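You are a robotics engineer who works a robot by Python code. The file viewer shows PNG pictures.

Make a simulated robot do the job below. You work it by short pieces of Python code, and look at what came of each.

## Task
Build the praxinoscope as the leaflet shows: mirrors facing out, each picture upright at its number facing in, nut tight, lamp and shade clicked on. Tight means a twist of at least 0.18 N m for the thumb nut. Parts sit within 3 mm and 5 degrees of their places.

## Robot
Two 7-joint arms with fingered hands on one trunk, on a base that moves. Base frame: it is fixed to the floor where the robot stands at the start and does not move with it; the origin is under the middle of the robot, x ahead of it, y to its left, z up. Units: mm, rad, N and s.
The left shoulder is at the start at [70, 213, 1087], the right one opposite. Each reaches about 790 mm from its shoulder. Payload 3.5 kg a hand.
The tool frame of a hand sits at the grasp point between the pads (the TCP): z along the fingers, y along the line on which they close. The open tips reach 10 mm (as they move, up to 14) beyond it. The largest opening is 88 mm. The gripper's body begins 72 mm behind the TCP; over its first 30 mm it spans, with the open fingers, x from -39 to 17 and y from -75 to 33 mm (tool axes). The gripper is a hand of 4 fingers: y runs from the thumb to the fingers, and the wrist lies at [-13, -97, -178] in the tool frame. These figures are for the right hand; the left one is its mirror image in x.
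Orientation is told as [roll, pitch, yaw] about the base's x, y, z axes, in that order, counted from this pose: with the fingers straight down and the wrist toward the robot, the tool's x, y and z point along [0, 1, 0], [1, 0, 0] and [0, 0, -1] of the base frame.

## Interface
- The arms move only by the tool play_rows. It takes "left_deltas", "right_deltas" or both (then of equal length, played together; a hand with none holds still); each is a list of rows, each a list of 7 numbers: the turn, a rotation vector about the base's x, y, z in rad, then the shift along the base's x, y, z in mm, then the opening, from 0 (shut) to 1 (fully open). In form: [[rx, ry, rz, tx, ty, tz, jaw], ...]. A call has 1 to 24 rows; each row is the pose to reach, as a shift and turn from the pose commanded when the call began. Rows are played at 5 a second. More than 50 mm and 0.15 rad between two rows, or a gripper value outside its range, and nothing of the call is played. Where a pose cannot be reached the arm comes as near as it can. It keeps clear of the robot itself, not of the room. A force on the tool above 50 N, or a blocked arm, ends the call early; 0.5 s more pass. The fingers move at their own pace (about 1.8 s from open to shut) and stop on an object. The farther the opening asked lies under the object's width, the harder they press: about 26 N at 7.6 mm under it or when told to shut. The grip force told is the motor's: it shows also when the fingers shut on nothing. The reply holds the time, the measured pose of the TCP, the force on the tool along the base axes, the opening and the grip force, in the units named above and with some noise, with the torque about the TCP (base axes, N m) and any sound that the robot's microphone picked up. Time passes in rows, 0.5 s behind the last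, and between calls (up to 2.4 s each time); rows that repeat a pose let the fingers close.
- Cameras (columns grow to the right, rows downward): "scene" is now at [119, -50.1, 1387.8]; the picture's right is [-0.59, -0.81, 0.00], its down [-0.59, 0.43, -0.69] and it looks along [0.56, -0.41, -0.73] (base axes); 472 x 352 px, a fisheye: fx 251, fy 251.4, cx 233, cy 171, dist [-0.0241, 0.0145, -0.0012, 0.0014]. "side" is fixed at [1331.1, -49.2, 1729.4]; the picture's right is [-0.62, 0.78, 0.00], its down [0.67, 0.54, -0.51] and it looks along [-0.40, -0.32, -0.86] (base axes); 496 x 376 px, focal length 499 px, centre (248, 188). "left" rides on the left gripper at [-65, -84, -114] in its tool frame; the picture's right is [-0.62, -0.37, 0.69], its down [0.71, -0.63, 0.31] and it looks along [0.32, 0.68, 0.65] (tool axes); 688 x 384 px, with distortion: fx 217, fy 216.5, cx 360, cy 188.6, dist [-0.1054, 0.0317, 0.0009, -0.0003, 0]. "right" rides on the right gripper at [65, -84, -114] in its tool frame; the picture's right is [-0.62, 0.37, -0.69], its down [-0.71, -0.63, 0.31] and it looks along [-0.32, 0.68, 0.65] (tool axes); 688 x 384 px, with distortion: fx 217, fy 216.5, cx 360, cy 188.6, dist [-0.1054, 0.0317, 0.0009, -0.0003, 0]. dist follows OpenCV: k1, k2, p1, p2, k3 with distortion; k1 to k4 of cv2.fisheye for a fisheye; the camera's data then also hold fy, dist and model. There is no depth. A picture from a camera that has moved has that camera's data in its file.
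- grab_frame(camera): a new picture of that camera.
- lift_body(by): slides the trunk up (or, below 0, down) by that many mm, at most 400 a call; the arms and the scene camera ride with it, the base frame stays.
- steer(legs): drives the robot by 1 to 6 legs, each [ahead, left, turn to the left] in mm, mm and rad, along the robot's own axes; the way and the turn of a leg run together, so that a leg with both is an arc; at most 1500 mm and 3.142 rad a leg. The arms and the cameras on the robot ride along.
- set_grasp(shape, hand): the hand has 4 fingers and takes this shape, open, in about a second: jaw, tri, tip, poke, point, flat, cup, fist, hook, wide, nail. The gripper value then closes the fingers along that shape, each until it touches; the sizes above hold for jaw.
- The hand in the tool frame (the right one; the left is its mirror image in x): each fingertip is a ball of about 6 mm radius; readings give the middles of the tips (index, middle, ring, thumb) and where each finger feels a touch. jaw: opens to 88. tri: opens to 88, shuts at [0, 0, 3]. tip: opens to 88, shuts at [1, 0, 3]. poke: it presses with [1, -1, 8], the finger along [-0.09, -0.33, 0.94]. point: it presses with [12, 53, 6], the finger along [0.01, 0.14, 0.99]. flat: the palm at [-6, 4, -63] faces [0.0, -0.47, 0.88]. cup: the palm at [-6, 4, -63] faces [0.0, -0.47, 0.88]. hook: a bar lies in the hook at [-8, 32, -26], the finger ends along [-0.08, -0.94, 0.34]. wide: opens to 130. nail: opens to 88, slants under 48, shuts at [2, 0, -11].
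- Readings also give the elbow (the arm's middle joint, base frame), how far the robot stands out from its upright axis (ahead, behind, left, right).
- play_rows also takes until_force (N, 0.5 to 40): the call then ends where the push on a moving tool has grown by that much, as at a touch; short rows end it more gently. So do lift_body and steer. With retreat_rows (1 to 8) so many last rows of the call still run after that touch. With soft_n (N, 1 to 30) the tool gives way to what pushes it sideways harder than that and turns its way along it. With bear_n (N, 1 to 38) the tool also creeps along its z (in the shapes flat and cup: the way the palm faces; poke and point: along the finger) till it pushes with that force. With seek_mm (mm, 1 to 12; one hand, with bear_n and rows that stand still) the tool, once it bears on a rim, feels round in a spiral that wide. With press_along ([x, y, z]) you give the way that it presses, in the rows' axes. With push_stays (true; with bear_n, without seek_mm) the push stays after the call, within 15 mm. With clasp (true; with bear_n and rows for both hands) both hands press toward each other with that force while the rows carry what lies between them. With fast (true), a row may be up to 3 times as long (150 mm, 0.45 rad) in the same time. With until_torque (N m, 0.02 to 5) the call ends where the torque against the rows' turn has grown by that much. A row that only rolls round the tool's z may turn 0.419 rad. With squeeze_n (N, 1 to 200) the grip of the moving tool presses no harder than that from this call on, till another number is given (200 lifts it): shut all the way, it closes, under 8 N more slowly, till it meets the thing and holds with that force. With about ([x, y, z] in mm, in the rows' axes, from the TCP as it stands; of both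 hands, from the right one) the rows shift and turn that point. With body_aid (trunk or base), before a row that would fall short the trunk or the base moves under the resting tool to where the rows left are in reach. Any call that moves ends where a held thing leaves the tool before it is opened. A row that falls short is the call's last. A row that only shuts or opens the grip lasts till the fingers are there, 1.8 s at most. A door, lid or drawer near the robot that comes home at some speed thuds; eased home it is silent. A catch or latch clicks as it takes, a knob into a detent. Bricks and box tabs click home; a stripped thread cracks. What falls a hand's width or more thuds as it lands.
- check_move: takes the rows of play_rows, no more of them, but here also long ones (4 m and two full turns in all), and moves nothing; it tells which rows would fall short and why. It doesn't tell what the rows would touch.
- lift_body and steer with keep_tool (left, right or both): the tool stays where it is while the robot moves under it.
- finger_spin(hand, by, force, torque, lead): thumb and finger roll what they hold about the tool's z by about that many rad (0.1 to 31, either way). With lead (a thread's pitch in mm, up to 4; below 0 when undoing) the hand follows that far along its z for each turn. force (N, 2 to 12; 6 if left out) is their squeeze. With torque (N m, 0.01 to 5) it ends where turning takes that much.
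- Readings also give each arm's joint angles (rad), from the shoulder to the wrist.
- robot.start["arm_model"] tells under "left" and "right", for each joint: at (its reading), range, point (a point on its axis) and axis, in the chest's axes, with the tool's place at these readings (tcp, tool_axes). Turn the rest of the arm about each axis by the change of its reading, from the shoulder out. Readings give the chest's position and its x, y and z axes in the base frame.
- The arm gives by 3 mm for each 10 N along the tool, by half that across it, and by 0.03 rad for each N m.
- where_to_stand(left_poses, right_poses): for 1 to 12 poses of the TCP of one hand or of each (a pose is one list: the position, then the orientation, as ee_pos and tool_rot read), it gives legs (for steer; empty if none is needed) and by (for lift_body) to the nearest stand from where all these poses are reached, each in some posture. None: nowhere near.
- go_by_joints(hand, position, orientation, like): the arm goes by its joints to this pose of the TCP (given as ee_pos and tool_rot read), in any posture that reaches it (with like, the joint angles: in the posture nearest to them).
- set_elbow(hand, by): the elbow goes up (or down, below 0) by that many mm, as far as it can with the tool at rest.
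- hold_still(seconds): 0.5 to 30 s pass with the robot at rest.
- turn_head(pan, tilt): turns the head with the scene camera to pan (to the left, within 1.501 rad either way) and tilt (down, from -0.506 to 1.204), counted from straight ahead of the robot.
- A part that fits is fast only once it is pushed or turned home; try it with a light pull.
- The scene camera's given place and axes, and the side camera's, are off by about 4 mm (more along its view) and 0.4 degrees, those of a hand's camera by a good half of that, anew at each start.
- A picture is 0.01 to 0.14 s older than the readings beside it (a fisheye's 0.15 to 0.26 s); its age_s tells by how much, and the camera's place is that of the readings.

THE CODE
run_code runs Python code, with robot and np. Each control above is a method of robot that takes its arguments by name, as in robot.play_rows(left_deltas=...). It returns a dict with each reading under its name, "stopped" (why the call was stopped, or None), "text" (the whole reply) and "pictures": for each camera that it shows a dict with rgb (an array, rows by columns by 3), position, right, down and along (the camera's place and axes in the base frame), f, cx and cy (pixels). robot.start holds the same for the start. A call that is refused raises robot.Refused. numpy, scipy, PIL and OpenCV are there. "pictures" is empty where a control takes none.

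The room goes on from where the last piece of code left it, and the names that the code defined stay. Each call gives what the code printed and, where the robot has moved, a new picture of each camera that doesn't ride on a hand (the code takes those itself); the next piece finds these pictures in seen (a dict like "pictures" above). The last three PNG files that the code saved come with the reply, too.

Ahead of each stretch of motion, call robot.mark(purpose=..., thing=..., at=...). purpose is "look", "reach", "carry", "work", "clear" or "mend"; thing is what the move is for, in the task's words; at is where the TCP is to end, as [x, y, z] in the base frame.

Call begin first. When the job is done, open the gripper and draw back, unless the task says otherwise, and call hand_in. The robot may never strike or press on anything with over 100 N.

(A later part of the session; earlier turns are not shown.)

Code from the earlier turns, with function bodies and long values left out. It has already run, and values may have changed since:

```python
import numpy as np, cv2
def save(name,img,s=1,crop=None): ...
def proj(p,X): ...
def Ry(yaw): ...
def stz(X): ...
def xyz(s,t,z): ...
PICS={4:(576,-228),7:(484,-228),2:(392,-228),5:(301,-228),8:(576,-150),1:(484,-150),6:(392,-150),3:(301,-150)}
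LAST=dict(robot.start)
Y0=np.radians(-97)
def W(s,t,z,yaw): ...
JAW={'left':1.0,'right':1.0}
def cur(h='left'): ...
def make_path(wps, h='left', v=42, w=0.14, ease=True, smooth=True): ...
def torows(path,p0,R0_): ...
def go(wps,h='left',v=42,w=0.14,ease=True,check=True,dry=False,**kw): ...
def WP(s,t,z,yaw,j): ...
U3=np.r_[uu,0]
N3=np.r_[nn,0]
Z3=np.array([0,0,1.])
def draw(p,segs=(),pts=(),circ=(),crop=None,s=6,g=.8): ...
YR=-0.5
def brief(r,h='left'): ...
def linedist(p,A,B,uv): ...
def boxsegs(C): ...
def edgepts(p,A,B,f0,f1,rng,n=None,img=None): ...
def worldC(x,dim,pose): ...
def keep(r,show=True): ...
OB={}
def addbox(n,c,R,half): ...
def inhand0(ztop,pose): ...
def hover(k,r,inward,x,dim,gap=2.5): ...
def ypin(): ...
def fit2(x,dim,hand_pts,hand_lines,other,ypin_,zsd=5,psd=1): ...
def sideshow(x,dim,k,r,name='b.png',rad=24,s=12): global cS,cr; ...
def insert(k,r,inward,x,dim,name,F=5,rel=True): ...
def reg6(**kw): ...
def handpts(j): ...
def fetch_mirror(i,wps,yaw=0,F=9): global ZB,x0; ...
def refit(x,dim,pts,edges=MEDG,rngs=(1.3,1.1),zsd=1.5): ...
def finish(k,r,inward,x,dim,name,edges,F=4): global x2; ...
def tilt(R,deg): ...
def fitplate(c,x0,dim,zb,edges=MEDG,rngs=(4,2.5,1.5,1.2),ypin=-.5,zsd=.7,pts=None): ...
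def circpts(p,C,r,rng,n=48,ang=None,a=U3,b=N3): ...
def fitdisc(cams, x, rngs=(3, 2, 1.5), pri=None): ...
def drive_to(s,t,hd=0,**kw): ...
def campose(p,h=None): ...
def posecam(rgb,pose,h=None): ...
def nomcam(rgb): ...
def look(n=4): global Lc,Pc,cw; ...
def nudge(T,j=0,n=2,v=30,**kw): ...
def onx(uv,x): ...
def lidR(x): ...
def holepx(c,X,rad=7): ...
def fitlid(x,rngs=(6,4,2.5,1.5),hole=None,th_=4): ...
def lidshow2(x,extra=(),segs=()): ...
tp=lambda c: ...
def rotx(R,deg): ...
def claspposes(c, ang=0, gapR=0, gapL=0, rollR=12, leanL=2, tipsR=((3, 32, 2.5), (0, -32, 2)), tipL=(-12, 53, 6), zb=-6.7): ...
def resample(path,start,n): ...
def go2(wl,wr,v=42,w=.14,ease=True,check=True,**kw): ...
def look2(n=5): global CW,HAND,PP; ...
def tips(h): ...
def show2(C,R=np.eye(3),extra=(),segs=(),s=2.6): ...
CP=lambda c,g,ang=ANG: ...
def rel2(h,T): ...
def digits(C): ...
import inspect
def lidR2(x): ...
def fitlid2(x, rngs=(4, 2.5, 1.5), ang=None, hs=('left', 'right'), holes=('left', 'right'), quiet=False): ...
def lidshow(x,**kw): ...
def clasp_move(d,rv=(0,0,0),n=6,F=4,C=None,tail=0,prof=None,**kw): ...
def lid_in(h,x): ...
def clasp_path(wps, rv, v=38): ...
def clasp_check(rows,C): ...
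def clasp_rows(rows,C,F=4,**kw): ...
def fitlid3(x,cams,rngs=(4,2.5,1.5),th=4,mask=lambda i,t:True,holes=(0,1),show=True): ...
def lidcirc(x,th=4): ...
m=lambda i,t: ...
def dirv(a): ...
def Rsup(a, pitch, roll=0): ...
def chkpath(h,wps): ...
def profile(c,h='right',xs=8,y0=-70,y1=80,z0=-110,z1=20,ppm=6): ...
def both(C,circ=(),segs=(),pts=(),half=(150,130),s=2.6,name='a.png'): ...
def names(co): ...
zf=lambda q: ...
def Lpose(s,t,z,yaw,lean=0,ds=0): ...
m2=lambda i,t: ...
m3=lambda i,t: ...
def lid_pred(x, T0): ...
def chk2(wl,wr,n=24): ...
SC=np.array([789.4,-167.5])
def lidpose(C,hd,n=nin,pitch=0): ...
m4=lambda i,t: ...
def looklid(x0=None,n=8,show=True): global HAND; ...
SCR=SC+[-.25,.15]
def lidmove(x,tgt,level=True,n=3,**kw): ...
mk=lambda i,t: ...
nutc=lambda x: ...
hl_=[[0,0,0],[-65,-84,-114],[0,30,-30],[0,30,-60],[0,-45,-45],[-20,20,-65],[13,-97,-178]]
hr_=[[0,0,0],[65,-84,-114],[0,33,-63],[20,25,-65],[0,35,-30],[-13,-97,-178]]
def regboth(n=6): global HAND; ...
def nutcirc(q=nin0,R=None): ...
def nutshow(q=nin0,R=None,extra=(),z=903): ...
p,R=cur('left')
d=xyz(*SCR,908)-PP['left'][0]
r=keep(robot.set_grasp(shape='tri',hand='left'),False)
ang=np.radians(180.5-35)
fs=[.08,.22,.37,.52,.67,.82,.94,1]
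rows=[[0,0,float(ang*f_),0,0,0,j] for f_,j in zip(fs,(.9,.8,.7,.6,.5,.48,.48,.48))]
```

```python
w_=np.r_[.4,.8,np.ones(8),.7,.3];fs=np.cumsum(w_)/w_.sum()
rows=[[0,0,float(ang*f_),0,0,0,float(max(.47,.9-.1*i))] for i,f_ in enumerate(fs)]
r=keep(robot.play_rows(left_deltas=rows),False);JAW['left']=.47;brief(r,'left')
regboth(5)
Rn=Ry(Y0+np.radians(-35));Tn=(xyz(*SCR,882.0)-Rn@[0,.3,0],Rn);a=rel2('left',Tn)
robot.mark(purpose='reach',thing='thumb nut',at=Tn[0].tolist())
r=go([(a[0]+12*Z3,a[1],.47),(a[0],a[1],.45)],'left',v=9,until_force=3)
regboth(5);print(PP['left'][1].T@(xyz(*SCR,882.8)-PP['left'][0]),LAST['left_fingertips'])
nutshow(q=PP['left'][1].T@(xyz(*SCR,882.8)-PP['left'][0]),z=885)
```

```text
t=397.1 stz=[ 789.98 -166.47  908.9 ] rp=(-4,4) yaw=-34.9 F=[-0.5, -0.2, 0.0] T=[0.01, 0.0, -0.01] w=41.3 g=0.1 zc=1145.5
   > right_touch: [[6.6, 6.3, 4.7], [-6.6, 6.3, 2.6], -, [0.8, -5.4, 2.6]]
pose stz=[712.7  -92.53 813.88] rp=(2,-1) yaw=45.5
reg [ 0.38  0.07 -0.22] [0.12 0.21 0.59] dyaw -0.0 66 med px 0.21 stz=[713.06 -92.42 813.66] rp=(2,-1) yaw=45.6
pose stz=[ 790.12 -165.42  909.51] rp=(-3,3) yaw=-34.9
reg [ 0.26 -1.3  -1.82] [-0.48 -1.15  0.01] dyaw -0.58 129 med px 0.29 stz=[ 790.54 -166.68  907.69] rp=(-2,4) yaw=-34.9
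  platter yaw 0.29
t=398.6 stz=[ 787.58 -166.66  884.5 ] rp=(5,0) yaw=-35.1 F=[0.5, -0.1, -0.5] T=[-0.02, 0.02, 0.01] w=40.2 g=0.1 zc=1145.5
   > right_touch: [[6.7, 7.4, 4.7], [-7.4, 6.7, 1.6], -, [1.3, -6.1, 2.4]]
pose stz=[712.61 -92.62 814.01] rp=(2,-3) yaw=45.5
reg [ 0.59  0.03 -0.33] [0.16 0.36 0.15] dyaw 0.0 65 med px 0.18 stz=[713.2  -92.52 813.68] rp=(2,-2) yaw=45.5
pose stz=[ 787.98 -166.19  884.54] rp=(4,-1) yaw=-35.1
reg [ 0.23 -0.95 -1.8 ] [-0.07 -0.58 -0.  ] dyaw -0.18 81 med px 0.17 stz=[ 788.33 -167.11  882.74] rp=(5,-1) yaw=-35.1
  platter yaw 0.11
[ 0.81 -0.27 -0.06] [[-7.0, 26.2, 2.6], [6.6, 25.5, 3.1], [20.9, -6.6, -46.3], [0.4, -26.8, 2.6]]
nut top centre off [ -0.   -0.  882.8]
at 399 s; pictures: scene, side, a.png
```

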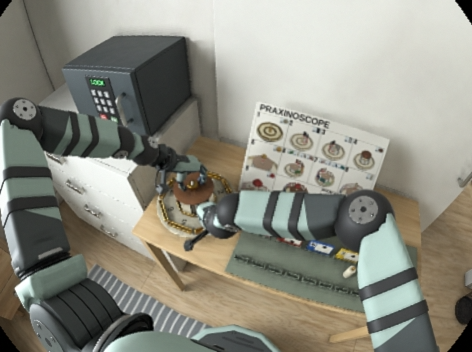

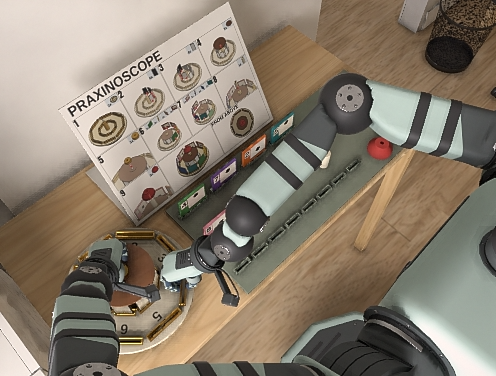

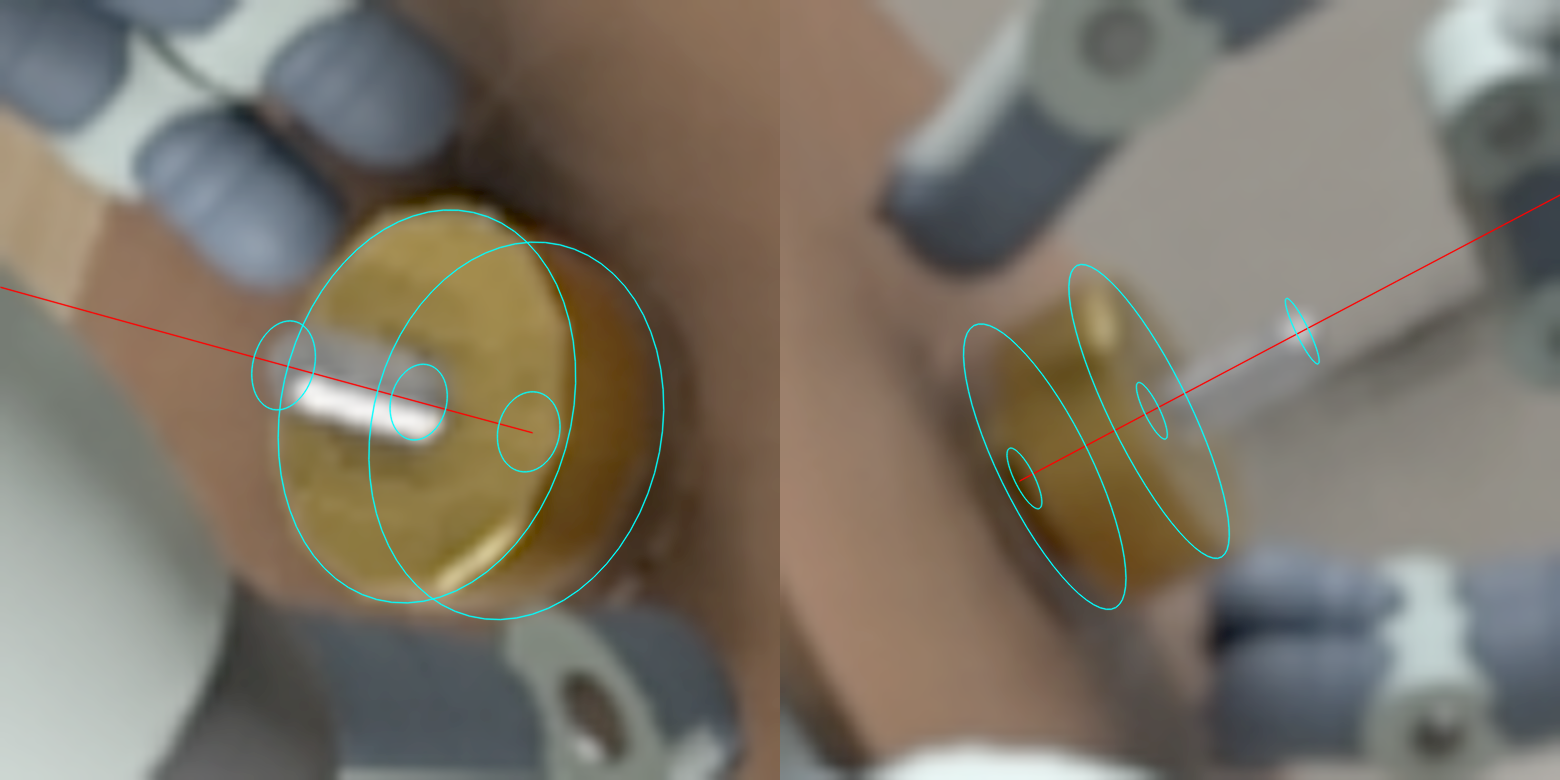

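```python
d=PP['left'][1]@np.array([.8,-.5,1.0])
r=keep(robot.play_rows(left_deltas=[[0,0,0,*map(float,d),j] for j in(.38,.33,0)],squeeze_n=24),False);JAW['left']=0.;brief(r,'left');print(r['left_fingertips'])
T0=np.array(r['left_torque']);regboth(4);IMR3=CW['right']['rgb'].copy();IML3=CW['left']['rgb'].copy()
robot.mark(purpose='work',thing='thumb nut',at=cur('left')[0].tolist())
r=keep(robot.play_rows(left_deltas=[[0,0,-.05*(i+1),0,0,0,0.] for i in range(12)],until_torque=0.25),False);brief(r,'left');brief(r,'right');print(r['left_fingertips'])
regboth(4)
u_,v_=np.round(proj(CW['left'],xyz(*SC,880))).astype(int)
save('a.png',np.hstack([draw({**CW['left'],'rgb':im},crop=(u_-39,v_-39,u_+39,v_+39),s=10,g=.6) for im in(IML3,CW['left']['rgb'])]))
```

```text
t=400.1 stz=[ 788.71 -165.21  882.8 ] rp=(3,0) yaw=-35.2 F=[0.7, 1.8, 0.8] T=[0.02, 0.0, -0.02] w=21.1 g=24.1 zc=1145.4
   > left_mean force: [0.74, 1.64, 0.01]
   > left_touch: [[-5.8, 14.5, 3.0], [7.6, 14.5, 1.7], -, [0.0, -12.2, 2.0]]
   > right_mean force: [-0.71, 0.84, 1.31]
   > right_touch: [[6.9, 7.7, 4.9], [-7.1, 6.2, 1.3], -, [0.3, -5.8, 1.5]]
[[-7.8, 16.0, 3.1], [8.9, 17.6, 1.3], [20.8, -6.1, -51.8], [0.3, -15.2, 2.0]]
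pose stz=[713.09 -92.62 813.85] rp=(2,-4) yaw=45.4
reg [ 0.49  0.06 -0.38] [ 0.18  0.42 -0.01] dyaw 0.0 70 med px 0.17 stz=[713.57 -92.5  813.47] rp=(1,-3) yaw=45.4
pose stz=[ 789.08 -165.05  882.66] rp=(2,-1) yaw=-35.2
reg [ 0.9  -1.14 -1.72] [-0.05 -0.55  0.01] dyaw -0.2 79 med px 0.13 stz=[ 790.11 -166.07  880.94] rp=(2,-1) yaw=-35.2
  platter yaw -0.1
STOPPED: stopped in row 10 (left hand): the torque grew by the amount asked; the commanded pose is now the measured one
t=403.9 stz=[ 790.53 -168.51  882.9 ] rp=(-2,-2) yaw=-60.4 F=[2.3, 1.0, -0.9] T=[-0.04, 0.0, 0.22] w=20.6 g=23.7 zc=1144.4
   > left_touch: [[-6.5, 13.9, 2.6], [6.6, 14.1, 1.8], -, [-0.8, -12.2, 1.9]]
   > right_touch: [[6.9, 6.4, 3.5], [-7.7, 6.0, 1.6], -, [0.9, -5.8, 2.5]]
   > stopped in row 10 (left hand): the torque grew by the amount asked; the commanded pose is now the measured one
t=403.9 stz=[714.03 -91.16 813.2 ] rp=(2,-2) yaw=45.5 F=[0.6, 1.8, 0.1] T=[-0.03, -0.03, -0.02] w=11.4 g=12.3 zc=1144.4
   > left_touch: [[-6.5, 13.9, 2.6], [6.6, 14.1, 1.8], -, [-0.8, -12.2, 1.9]]
   > right_touch: [[6.9, 6.4, 3.5], [-7.7, 6.0, 1.6], -, [0.9, -5.8, 2.5]]
   > stopped in row 10 (left hand): the torque grew by the amount asked; the commanded pose is now the measured one
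[[-8.1, 17.0, 3.2], [8.0, 16.5, 2.4], [20.8, -4.0, -55.1], [-0.2, -14.6, 2.7]]
pose stz=[714.07 -91.21 813.18] rp=(2,-2) yaw=45.5
reg [-0.02 -0.54  0.34] [0.09 0.04 0.41] dyaw -0.0 68 med px 0.21 stz=[714.11 -91.75 813.52] rp=(2,-2) yaw=45.5
pose stz=[ 790.68 -168.1   882.82] rp=(-2,-1) yaw=-60.3
reg [-0.1  -0.07 -1.79] [ 0.62 -0.55  0.01] dyaw -0.67 108 med px 0.18 stz=[ 790.6  -168.18  881.03] rp=(-2,-0) yaw=-60.3
  platter yaw -0.77
at 404 s; pictures: scene, side, a.png
```

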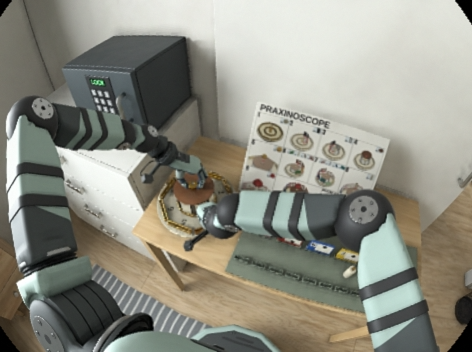

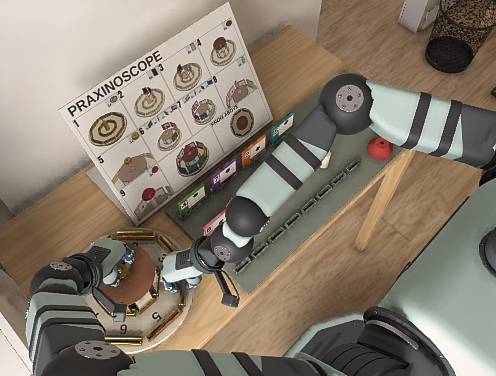

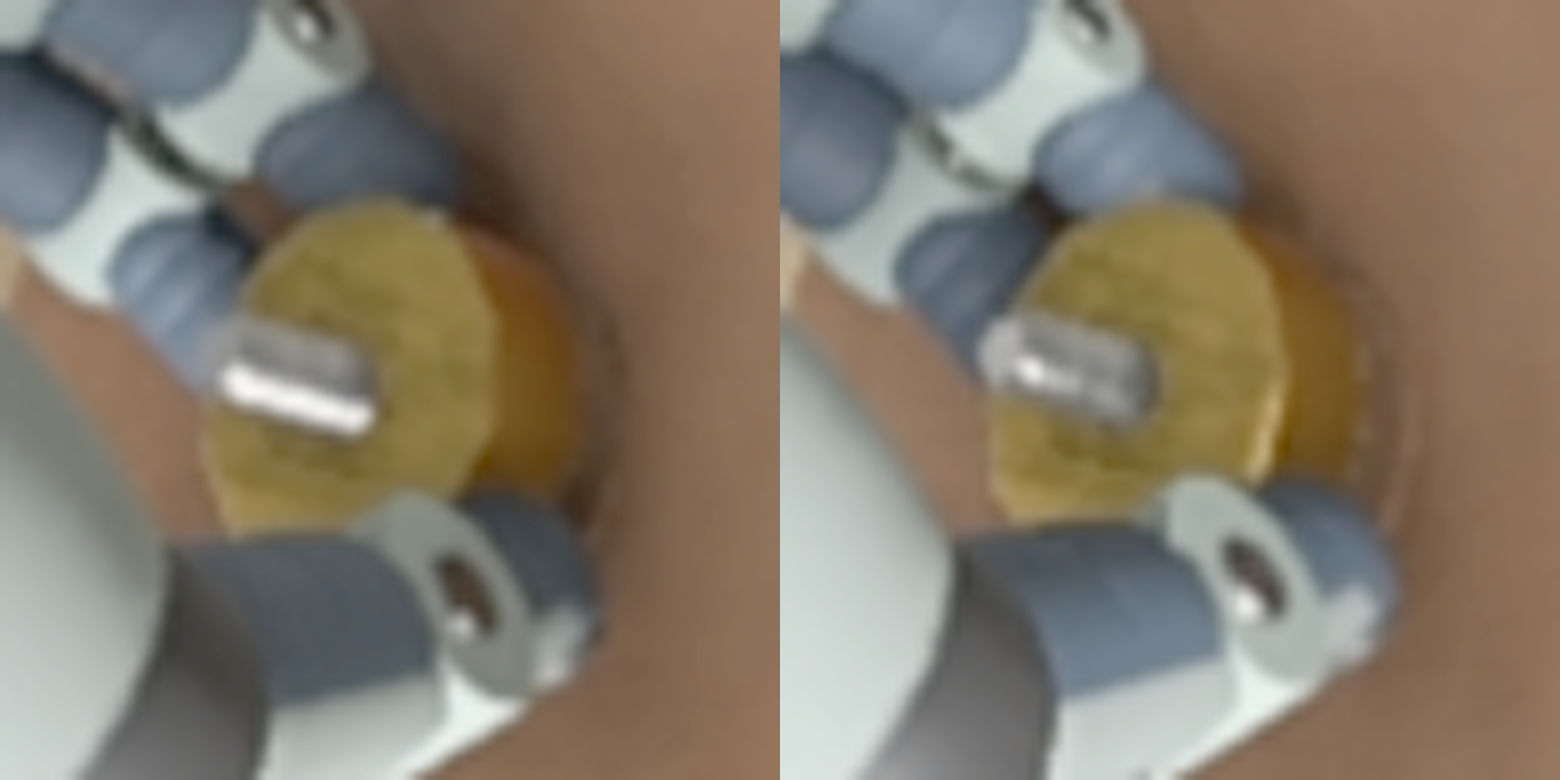

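```python
def meanft(n=12):
    rs=[robot.grab_frame(camera='side') for _ in range(n)]
    if 'left_torque' not in rs[0]:print(rs[0].keys());return
    for k in('left_torque','left_contact_force','right_torque','right_contact_force'):
        A=np.array([q[k] for q in rs]);print(k,A.mean(0).round(3),A.std(0).round(3))
    print(rs[0]['time_s'],rs[-1]['time_s'])
meanft()
```

```text
dict_keys(['stopped', 'text', 'taken', 'pictures'])
at 404 s; pictures: none, as the robot has not moved
```

```python
r=keep(robot.play_rows(left_deltas=[[0,0,-.025*(i+1),0,0,0,0.] for i in range(5)],until_torque=0.09),False);brief(r,'left');brief(r,'right')
look2(4)
save('a.png',np.hstack([draw({**CW['left'],'rgb':im},crop=(u_-39,v_-39,u_+39,v_+39),s=10,g=.6) for im in(IML3,CW['left']['rgb'])]))
```

```text
t=405.6 stz=[ 790.32 -168.44  882.8 ] rp=(0,-1) yaw=-67.4 F=[1.8, 0.5, 0.9] T=[0.0, -0.01, 0.28] w=20.3 g=24.0 zc=1144.4
   > left_touch: [[-5.4, 14.4, 3.7], [4.2, 13.8, 2.1], -, [-0.7, -12.5, 1.7]]
   > right_touch: [[6.5, 7.0, 3.8], [-6.6, 5.8, 2.2], -, [1.5, -6.2, 1.8]]
t=405.6 stz=[714.39 -90.81 813.3 ] rp=(2,-2) yaw=45.7 F=[2.2, 1.6, -0.2] T=[0.0, -0.02, 0.02] w=11.3 g=12.2 zc=1144.4
   > left_touch: [[-5.4, 14.4, 3.7], [4.2, 13.8, 2.1], -, [-0.7, -12.5, 1.7]]
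   > right_touch: [[6.5, 7.0, 3.8], [-6.6, 5.8, 2.2], -, [1.5, -6.2, 1.8]]
pose stz=[ 790.43 -167.99  882.62] rp=(-0,0) yaw=-67.4
pose stz=[714.45 -90.88 813.25] rp=(3,-2) yaw=45.6
at 406 s; pictures: scene, side, a.png
```

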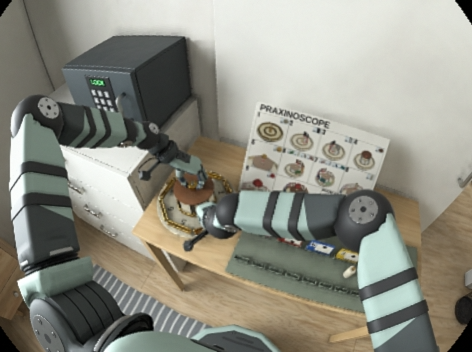

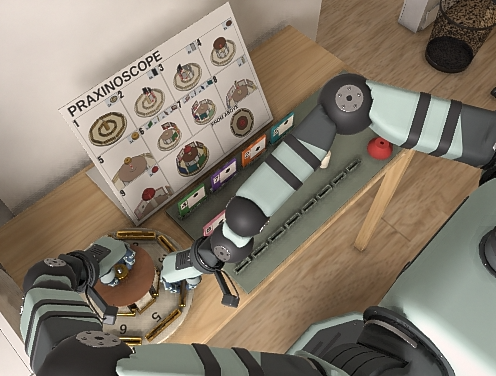

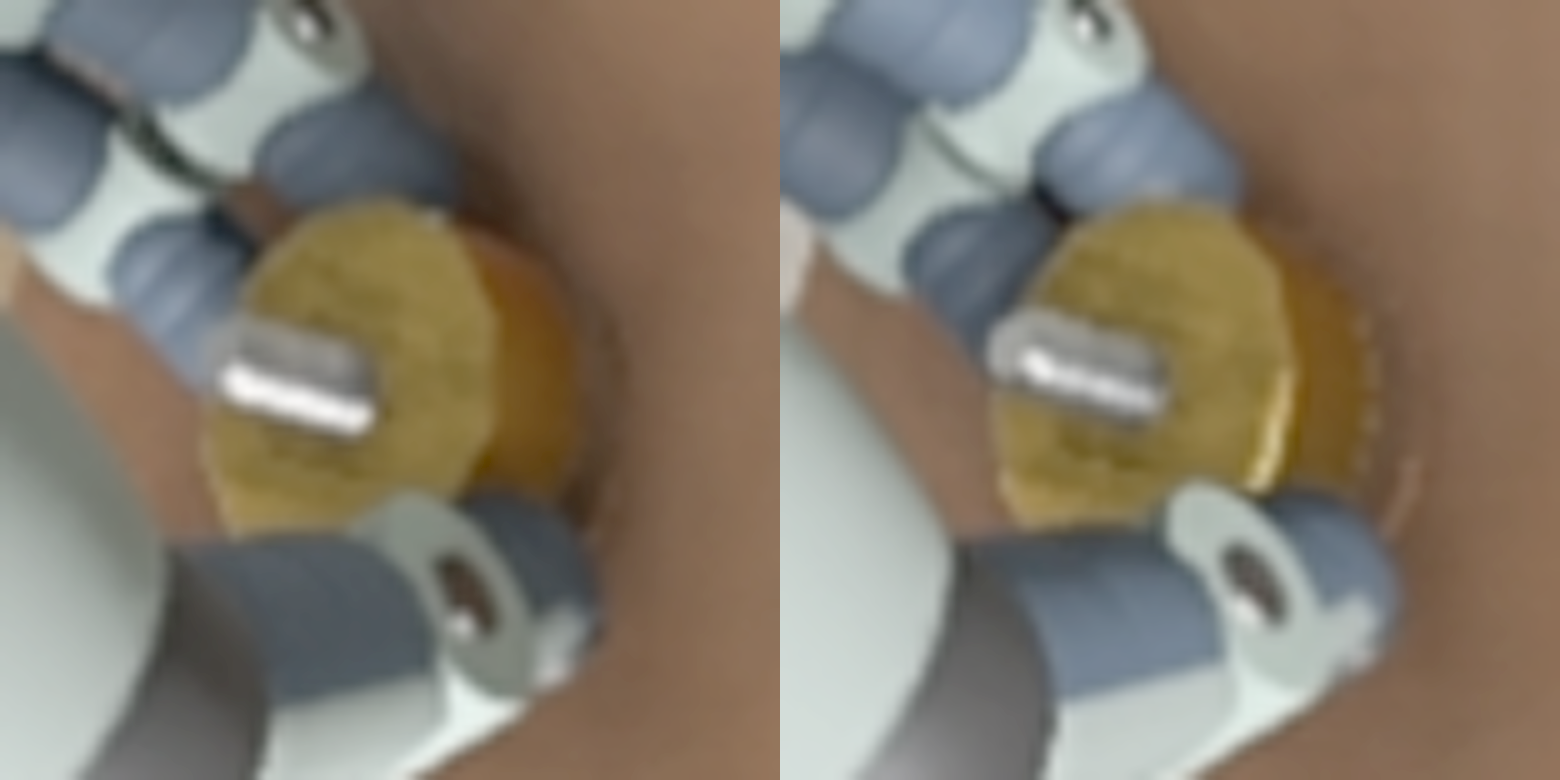

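```python
def ypl(k):return -45*(k-1) if k<=5 else 360-45*(k-1)
def picpath(k,ds):
    s_,t_=PICS[k];a=270-45*(k-1);P=xyz(SC[0]+ds,SC[1],850)+105.5*dirv(a);y=ypl(k);Rp=Ry(Y0+np.radians(y))
    return [WP(s_+ds,t_,900,0,0),WP(s_+ds,t_,815,0,0),WP(s_+ds,t_,930,0,0),((xyz(s_+ds,t_,950)+P+100*Z3)/2,Ry(Y0+np.radians(y/2)),0),(P+100*Z3,Rp,0),(P,Rp,0)]
for sb in(489,450,410):
    ds=489-sb
    for k in range(1,9):
        wl=[WP(789,-167,940,-40,0)]+picpath(k,ds);pl=make_path(wl,'left',42,.14,False)
        idx=np.round(np.linspace(0,len(pl)-1,22)).astype(int);pl=[(cur('left')[0]+30*Z3,cur('left')[1],0)]*2+[pl[i] for i in idx]
        pr=[(cur('right')[0]+60*Z3,cur('right')[1],.3)]+[WP(150,60,950,20,.3)]*23
        t=robot.check_move(left_deltas=torows(pl,*cur('left')),right_deltas=torows(pr,*cur('right')))['text'].split('\n')[0];print(sb,k,t[:170])
```

```text
489 1 right hand would fall short: row 2, 3, 4, 5, 6, 7, 8, 9, 10, 11, 12, 13, 14, 15, 16, 17, 18, 19, 20, 21, 22, 23, 24 (row 2: joint 4 at its end (1 is at the shoulder); sho
489 2 right hand would fall short: row 2, 3, 4, 5, 6, 7, 8, 9, 10, 11, 12, 13, 14, 15, 16, 17, 18, 19, 20, 21, 22, 23, 24 (row 2: joint 4 at its end (1 is at the shoulder); sho
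489 3 left hand would fall short: row 12, 13, 14, 15 (row 12: joint 2, 5 at its end (1 is at the shoulder); short by 18.0 mm and 0.017 rad; another posture of the arm reaches t
489 4 right hand would fall short: row 2, 3, 4, 5, 6, 7, 8, 9, 10, 11, 12, 13, 14, 15, 16, 17, 18, 19, 20, 21, 22, 23, 24 (row 2: joint 4 at its end (1 is at the shoulder); sho
489 5 left hand would fall short: row 10, 11, 12, 13 (row 10: the arm would meet the robot's body; short by 27.0 mm and 0.035 rad; another posture of the arm reaches the last p
489 6 left hand would fall short: row 11, 12, 13, 14, 21, 22, 23, 24 (row 11: the arm would meet the other arm; short by 59.0 mm and 0.0 rad; another posture of the arm reaches
489 7 right hand would fall short: row 2, 3, 4, 5, 6, 7, 8, 9, 10, 11, 12, 13, 14, 15, 16, 17, 18, 19, 20, 21, 22, 23, 24 (row 2: joint 4 at its end (1 is at the shoulder); sho
489 8 right hand would fall short: row 2, 3, 4, 5, 6, 7, 8, 9, 10, 11, 12, 13, 14, 15, 16, 17, 18, 19, 20, 21, 22, 23, 24 (row 2: joint 4 at its end (1 is at the shoulder); sho
450 1 right hand would fall short: row 2, 3, 4, 5, 6, 7, 8, 9, 10, 11, 12, 13, 14, 15, 16, 17, 18, 19, 20, 21, 22, 23, 24 (row 2: joint 4 at its end (1 is at the shoulder); sho
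450 2 right hand would fall short: row 2, 3, 4, 5, 6, 7, 8, 9, 10, 11, 12, 13, 14, 15, 16, 17, 18, 19, 20, 21, 22, 23, 24 (row 2: joint 4 at its end (1 is at the shoulder); sho
450 3 left hand would fall short: row 12, 13, 14, 15 (row 12: the arm would meet the other arm; short by 19.0 mm and 0.035 rad; another posture of the arm reaches the last pose
450 4 right hand would fall short: row 2, 3, 4, 5, 6, 7, 8, 9, 10, 11, 12, 13, 14, 15, 16, 17, 18, 19, 20, 21, 22, 23, 24 (row 2: joint 4 at its end (1 is at the shoulder); sho
450 5 right hand would fall short: row 2, 3, 4, 5, 6, 7, 8, 9, 10, 11, 12, 13, 14, 15, 16, 17, 18, 19, 20, 21, 22, 23, 24 (row 2: joint 4 at its end (1 is at the shoulder); sho
450 6 left hand would fall short: row 10, 11, 12, 21, 22, 23, 24 (row 10: the arm would meet the robot's body; short by 10.0 mm and 0.017 rad; another posture of the arm reache
450 7 right hand would fall short: row 2, 3, 4, 5, 6, 7, 8, 9, 10, 11, 12, 13, 14, 15, 16, 17, 18, 19, 20, 21, 22, 23, 24 (row 2: joint 4 at its end (1 is at the shoulder); sho
450 8 right hand would fall short: row 2, 3, 4, 5, 6, 7, 8, 9, 10, 11, 12, 13, 14, 15, 16, 17, 18, 19, 20, 21, 22, 23, 24 (row 2: joint 4 at its end (1 is at the shoulder); sho
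410 1 right hand would fall short: row 2, 3, 4, 5, 6, 7, 8, 9, 10, 11, 12, 13, 14, 15, 16, 17, 18, 19, 20, 21, 22, 23, 24 (row 2: joint 4 at its end (1 is at the shoulder); sho
410 2 right hand would fall short: row 2, 3, 4, 5, 6, 7, 8, 9, 10, 11, 12, 13, 14, 15, 16, 17, 18, 19, 20, 21, 22, 23, 24 (row 2: joint 4 at its end (1 is at the shoulder); sho
410 3 left hand would fall short: row 12, 13, 14 (row 12: the arm would meet the robot's body; short by 37.0 mm and 0.035 rad; another posture of the arm reaches the last pose;
410 4 right hand would fall short: row 2, 3, 4, 5, 6, 7, 8, 9, 10, 11, 12, 13, 14, 15, 16, 17, 18, 19, 20, 21, 22, 23, 24 (row 2: joint 4 at its end (1 is at the shoulder); sho
410 5 right hand would fall short: row 2, 3, 4, 5, 6, 7, 8, 9, 10, 11, 12, 13, 14, 15, 16, 17, 18, 19, 20, 21, 22, 23, 24 (row 2: joint 4 at its end (1 is at the shoulder); sho
410 6 left hand would fall short: row 21, 22, 23, 24 (row 21: joint 5, 7 at its end (1 is at the shoulder); short by 4.0 mm and 0.716 rad; another posture of the arm reaches th
410 7 right hand would fall short: row 2, 3, 4, 5, 6, 7, 8, 9, 10, 11, 12, 13, 14, 15, 16, 17, 18, 19, 20, 21, 22, 23, 24 (row 2: joint 4 at its end (1 is at the shoulder); sho
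410 8 right hand would fall short: row 2, 3, 4, 5, 6, 7, 8, 9, 10, 11, 12, 13, 14, 15, 16, 17, 18, 19, 20, 21, 22, 23, 24 (row 2: joint 4 at its end (1 is at the shoulder); sho
at 406 s; pictures: scene, side
```

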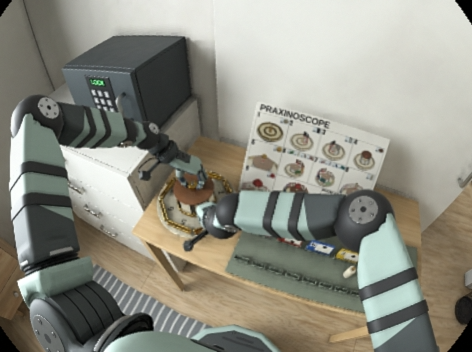

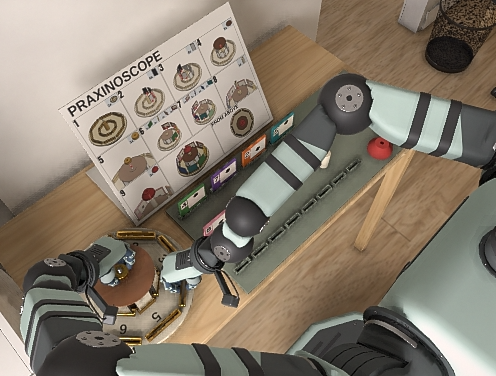

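```python
def picpath(k,ds,y=None,zt=900,ypick=0):
    s_,t_=PICS[k];a=270-45*(k-1);P=xyz(SC[0]+ds,SC[1],850)+105.5*dirv(a);y=ypl(k) if y is None else y;Rp=Ry(Y0+np.radians(y))
    return [WP(s_+ds,t_,880,ypick,0),WP(s_+ds,t_,815,ypick,0),WP(s_+ds,t_,zt,ypick,0),((xyz(s_+ds,t_,920)+P+100*Z3)/2,Ry(Y0+np.radians((y+ypick)/2)),0),(P+100*Z3,Rp,0),(P,Rp,0)]
def trial(k,sb,**kw):
    ds=489-sb;wl=[WP(789,-167,940,-40,0)]+picpath(k,ds,**kw);pl=make_path(wl,'left',42,.14,False)
    idx=np.round(np.linspace(0,len(pl)-1,22)).astype(int);pl=[(cur('left')[0]+30*Z3,cur('left')[1],0)]*2+[pl[i] for i in idx]
    pr=[(cur('right')[0]+60*Z3,cur('right')[1],.3)]+[WP(100,-50,930,25,.3)]*23
    t=robot.check_move(left_deltas=torows(pl,*cur('left')),right_deltas=torows(pr,*cur('right')))['text'].split('\n')[0];print(sb,k,kw,t[:190])
for sb in(410,370):
    for k in range(1,9):trial(k,sb)
    trial(6,sb,y=-225);trial(7,sb,y=-270);trial(5,sb,y=180)
```

```text
410 1 {} every row is in reach
410 2 {} every row is in reach
410 3 {} every row is in reach
410 4 {} every row is in reach
410 5 {} every row is in reach
410 6 {} left hand would fall short: row 21, 22, 23, 24 (row 21: joint 5, 7 at its end (1 is at the shoulder); short by 4.0 mm and 0.716 rad; another posture of the arm reaches the last pose; with bo
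410 7 {} every row is in reach
410 8 {} every row is in reach
410 6 {'y': -225} left hand would fall short: row 22, 23, 24 (row 22: joint 5, 7 at its end (1 is at the shoulder); short by 20.0 mm and 0.157 rad; another posture of the arm reaches the last pose; with body_
410 7 {'y': -270} left hand would fall short: row 21, 22 (row 21: joint 5, 7 at its end (1 is at the shoulder); short by 16.0 mm and 0.192 rad; another posture of the arm reaches the last pose; with body_aid 
410 5 {'y': 180} left hand would fall short: row 19, 20, 21, 22 (row 19: the arm would meet the robot's body; short by 2.0 mm and 0.646 rad; another posture of the arm reaches the last pose; with body_aid th
370 1 {} every row is in reach
370 2 {} every row is in reach
370 3 {} every row is in reach
370 4 {} every row is in reach
370 5 {} every row is in reach
370 6 {} left hand would fall short: row 21, 22, 23, 24 (row 21: joint 5, 7 at its end (1 is at the shoulder); short by 3.0 mm and 0.733 rad; another posture of the arm reaches the last pose; with bo
370 7 {} every row is in reach
370 8 {} every row is in reach
370 6 {'y': -225} left hand would fall short: row 22, 23, 24 (row 22: joint 5, 7 at its end (1 is at the shoulder); short by 20.0 mm and 0.175 rad; another posture of the arm reaches the last pose; with body_
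370 7 {'y': -270} left hand would fall short: row 21, 22 (row 21: joint 5, 7 at its end (1 is at the shoulder); short by 14.0 mm and 0.157 rad; another posture of the arm reaches the last pose; with body_aid 
370 5 {'y': 180} left hand would fall short: row 19, 20, 21 (row 19: the arm would meet the robot's body; short by 4.0 mm and 0.524 rad; another posture of the arm reaches the last pose; with body_aid the ro
at 406 s; pictures: scene, side
```

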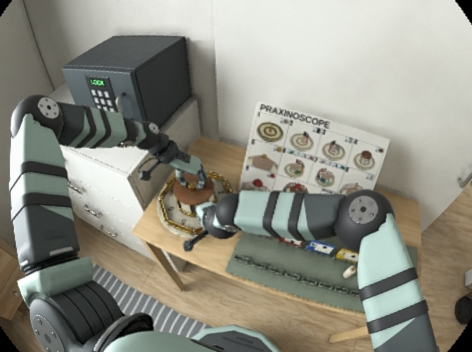

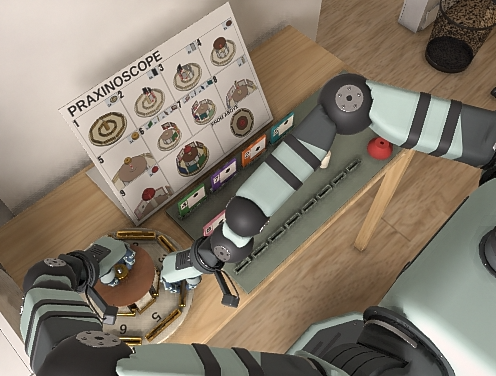

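```python
def trial2(k,sb,ypick,y,zt=900):
    ds=489-sb;s_,t_=PICS[k];a=270-45*(k-1);P=xyz(SC[0]+ds,SC[1],850)+105.5*dirv(a)
    wl=[WP(789,-167,940,-90,0),WP(789+ds,-62,930,-180,0),WP(s_+ds,t_,880,ypick,0),WP(s_+ds,t_,815,ypick,0),WP(s_+ds,t_,zt,ypick,0),((xyz(s_+ds,t_,920)+P+100*Z3)/2,Ry(Y0+np.radians((y+ypick)/2)),0),(P+100*Z3,Ry(Y0+np.radians(y)),0),(P,Ry(Y0+np.radians(y)),0)]
    pl=make_path(wl,'left',42,.14,False)
    idx=np.round(np.linspace(0,len(pl)-1,22)).astype(int);pl=[(cur('left')[0]+30*Z3,cur('left')[1],0)]*2+[pl[i] for i in idx]
    pr=[(cur('right')[0]+60*Z3,cur('right')[1],.3)]+[WP(100,-50,930,25,.3)]*23
    t=robot.check_move(left_deltas=torows(pl,*cur('left')),right_deltas=torows(pr,*cur('right')))['text'].split('\n')[0];print(sb,k,t[:250])
for sb in(410,370):trial2(6,sb,-180,-45)
for y in(-205,-212,-218):trial(6,410,y=y)
for y in(90,100):trial(7,410,y=y)
```

```text
410 6 every row is in reach
370 6 every row is in reach
410 6 {'y': -205} left hand would fall short: row 23, 24 (row 23: joint 5, 7 at its end (1 is at the shoulder); short by 9.0 mm and 0.07 rad; another posture of the arm reaches the last pose; with body_aid th
410 6 {'y': -212} left hand would fall short: row 23, 24 (row 23: joint 5, 7 at its end (1 is at the shoulder); short by 26.0 mm and 0.192 rad; another posture of the arm reaches the last pose; with body_aid 
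410 6 {'y': -218} left hand would fall short: row 22, 23, 24 (row 22: joint 5, 7 at its end (1 is at the shoulder); short by 6.0 mm and 0.052 rad; another posture of the arm reaches the last pose; with body_a
410 7 {'y': 90} every row is in reach
410 7 {'y': 100} every row is in reach
at 406 s; pictures: scene, side
```

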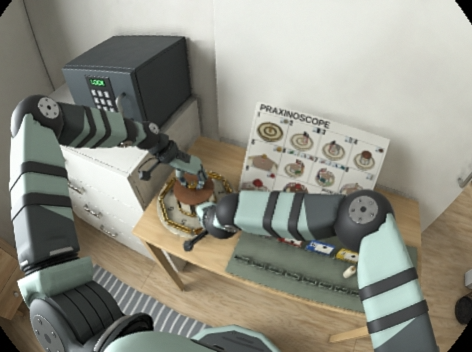

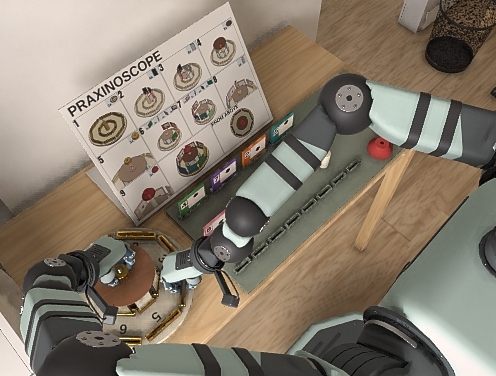

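```python
pL,RL_=cur('left');pR,RR_=cur('right')
JAW['left']=.45;JAW['right']=.28
wl=[(pL+30*Z3,RL_,.45),WP(770,-160,935,-55,.4),WP(620,-135,925,-8,.22),WP(484+79,-140,900,YR,.2)]
wr=[(pR+35*Z3,RR_,.28),WP(660,-70,900,42,.3),WP(150,-55,930,25,.4)]
pl=make_path(wl,'left',28,.14);pr=make_path(wr,'right',42,.14);n=max(len(pl),len(pr));print(len(pl),len(pr))
pl=resample(pl,(pL,RL_,.45),n);pr=resample(pr,(pR,RR_,.28),n)
pl=[(pL,RL_,.45)]*2+pl;pr=[(pR,RR_,0.),(pR,RR_,.28)]+pr
for a,b in list(zip(pl,pr))[1::2]+[(pl[-1],pr[-1])]:
    A=np.array([a[0]+a[1]@q for q in hl_]);B=np.array([b[0]+b[1]@q for q in hr_])
    print(stz(a[0]).round(),stz(b[0]).round(),np.linalg.norm(A[:,None]-B[None],axis=2).min().round(),end=' | ')
t=robot.check_move(left_deltas=torows(pl,pL,RL_),right_deltas=torows(pr,pR,RR_))['text'].split('\n')[0];print(t)
if 'every' in t:
    robot.mark(purpose='clear',thing='thumb nut',at=pl[-1][0].tolist())
    r=keep(robot.play_rows(left_deltas=torows(pl,pL,RL_),right_deltas=torows(pr,pR,RR_)),False);JAW['left']=.2;JAW['right']=.4;brief(r,'left');brief(r,'right')
    OB.pop('nut');addbox('nut',xyz(*SC,877),np.stack([U3,N3,Z3],1),[14,14,6])
    HAND='left';look(6);save('a.png',draw(cw,s=2))
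```

```text
13 17
[ 790. -168.  883.] [714. -91. 813.] 76.0 | [ 788. -167.  908.] [694. -83. 867.] 80.0 | [ 772. -161.  931.] [628. -69. 902.] 117.0 | [ 739. -155.  933.] [549. -67. 907.] 156.0 | [ 703. -149.  931.] [469. -64. 911.] 194.0 | [ 667. -143.  928.] [390. -62. 916.] 229.0 | [ 631. -137.  925.] [311. -60. 921.] 251.0 | [ 595. -137.  914.] [231. -57. 925.] 279.0 | [ 568. -140.  902.] [162. -55. 929.] 316.0 | [ 563. -140.  900.] [150. -55. 930.] 321.0 | every row is in reach
t=412.3 stz=[ 562.17 -138.52  900.3 ] rp=(2,5) yaw=-1.3 F=[0.2, -0.2, 0.6] T=[-0.01, 0.0, 0.03] w=18.6 g=0.2 zc=1144.3
t=412.3 stz=[149.8  -57.27 928.9 ] rp=(5,-2) yaw=24.8 F=[0.2, 0.4, -0.3] T=[0.01, 0.0, 0.01] w=34.9 g=0.0 zc=1144.3
pose stz=[ 562.3  -138.4   899.84] rp=(2,4) yaw=-1.3
at 412 s; pictures: scene, side, a.png
```

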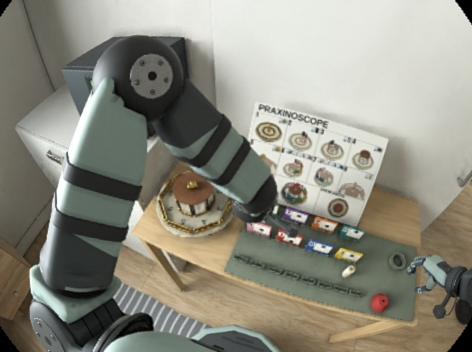

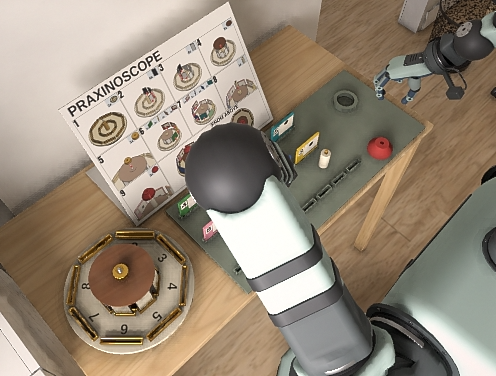

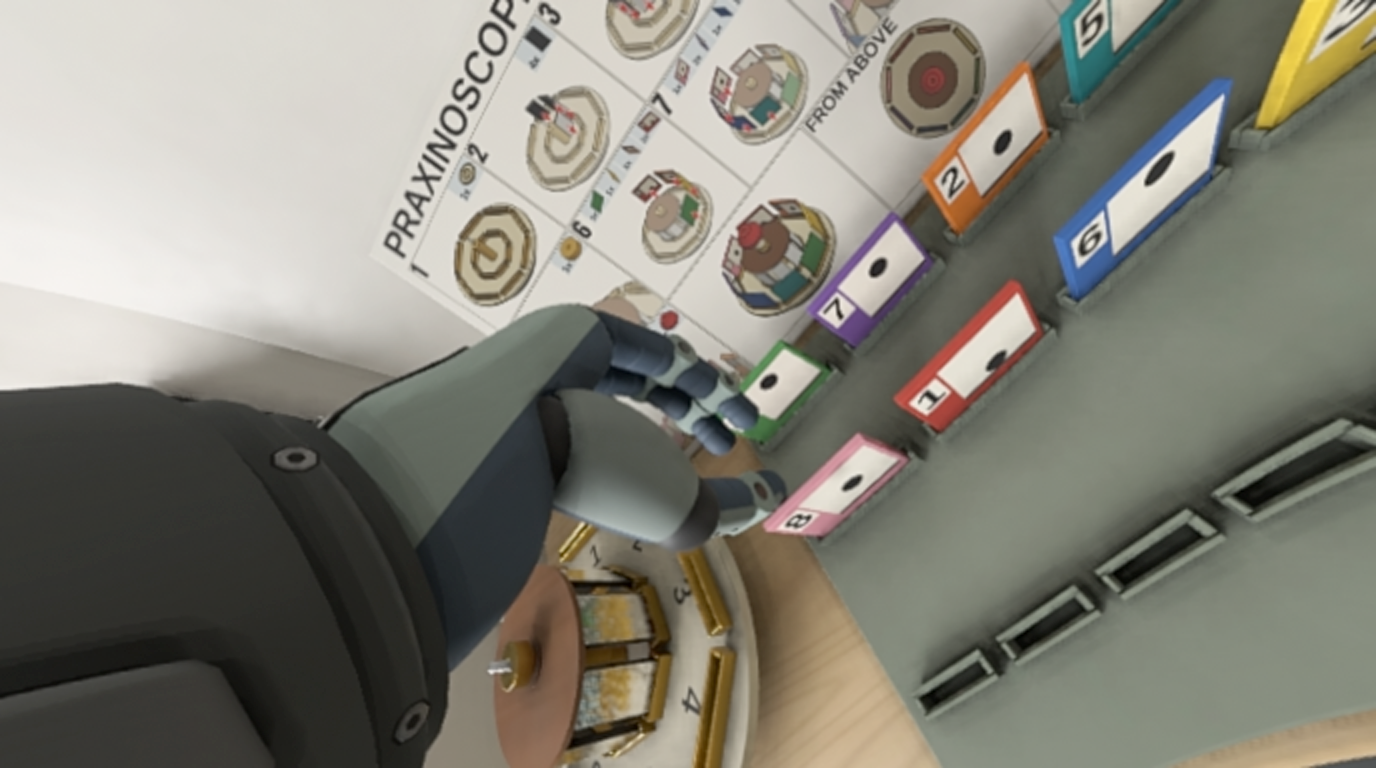

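```python
V1=dict(cw)
robot.mark(purpose='reach',thing='picture 1',at=xyz(484,-148,816).tolist())
r=drive_to(410,332);brief(r,'left')
look(8);V2=dict(cw)
def picC(x,dim):
    # x: s,t (centre of the top face), z top, yaw, lean (top toward -t)
    p,R=W(x[0],x[1],x[2],x[3]);return worldC(np.r_[0,0,0,np.radians(x[4]),0,0],dim,(p,R))
PD=(70,5,64)
sg=sum([boxsegs(picC([PICS[k][0],PICS[k][1]+2,831,YR,0],PD)) for k in PICS],[])
save('a.png',draw(V2,sg,crop=(340,0,660,330),s=4));save('b.png',draw(V1,sg,crop=(340,0,660,330),s=4))
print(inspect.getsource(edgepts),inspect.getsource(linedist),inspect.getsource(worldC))
```

```text
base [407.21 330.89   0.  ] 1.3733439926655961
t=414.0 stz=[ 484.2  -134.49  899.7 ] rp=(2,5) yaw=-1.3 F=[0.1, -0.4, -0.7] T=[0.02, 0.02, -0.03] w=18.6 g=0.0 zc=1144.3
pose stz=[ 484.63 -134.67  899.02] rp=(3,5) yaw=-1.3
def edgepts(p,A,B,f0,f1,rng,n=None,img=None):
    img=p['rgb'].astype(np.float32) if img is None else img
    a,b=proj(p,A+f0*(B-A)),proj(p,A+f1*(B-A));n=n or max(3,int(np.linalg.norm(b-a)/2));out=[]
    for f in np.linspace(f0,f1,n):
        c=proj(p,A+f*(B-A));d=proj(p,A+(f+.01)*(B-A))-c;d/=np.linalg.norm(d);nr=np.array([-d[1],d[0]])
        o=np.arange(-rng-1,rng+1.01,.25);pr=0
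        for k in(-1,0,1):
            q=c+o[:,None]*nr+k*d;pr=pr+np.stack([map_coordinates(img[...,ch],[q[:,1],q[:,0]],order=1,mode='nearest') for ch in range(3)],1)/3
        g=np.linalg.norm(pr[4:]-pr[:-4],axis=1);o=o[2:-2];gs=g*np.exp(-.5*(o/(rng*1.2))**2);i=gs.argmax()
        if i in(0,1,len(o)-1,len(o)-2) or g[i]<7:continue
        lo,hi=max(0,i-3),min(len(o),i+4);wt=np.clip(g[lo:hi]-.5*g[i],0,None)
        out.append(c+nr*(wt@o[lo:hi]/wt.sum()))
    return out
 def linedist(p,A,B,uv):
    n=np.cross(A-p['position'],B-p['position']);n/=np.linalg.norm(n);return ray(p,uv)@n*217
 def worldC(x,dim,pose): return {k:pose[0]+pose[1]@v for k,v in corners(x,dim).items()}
at 414 s; pictures: scene, side, a.png, b.png
```

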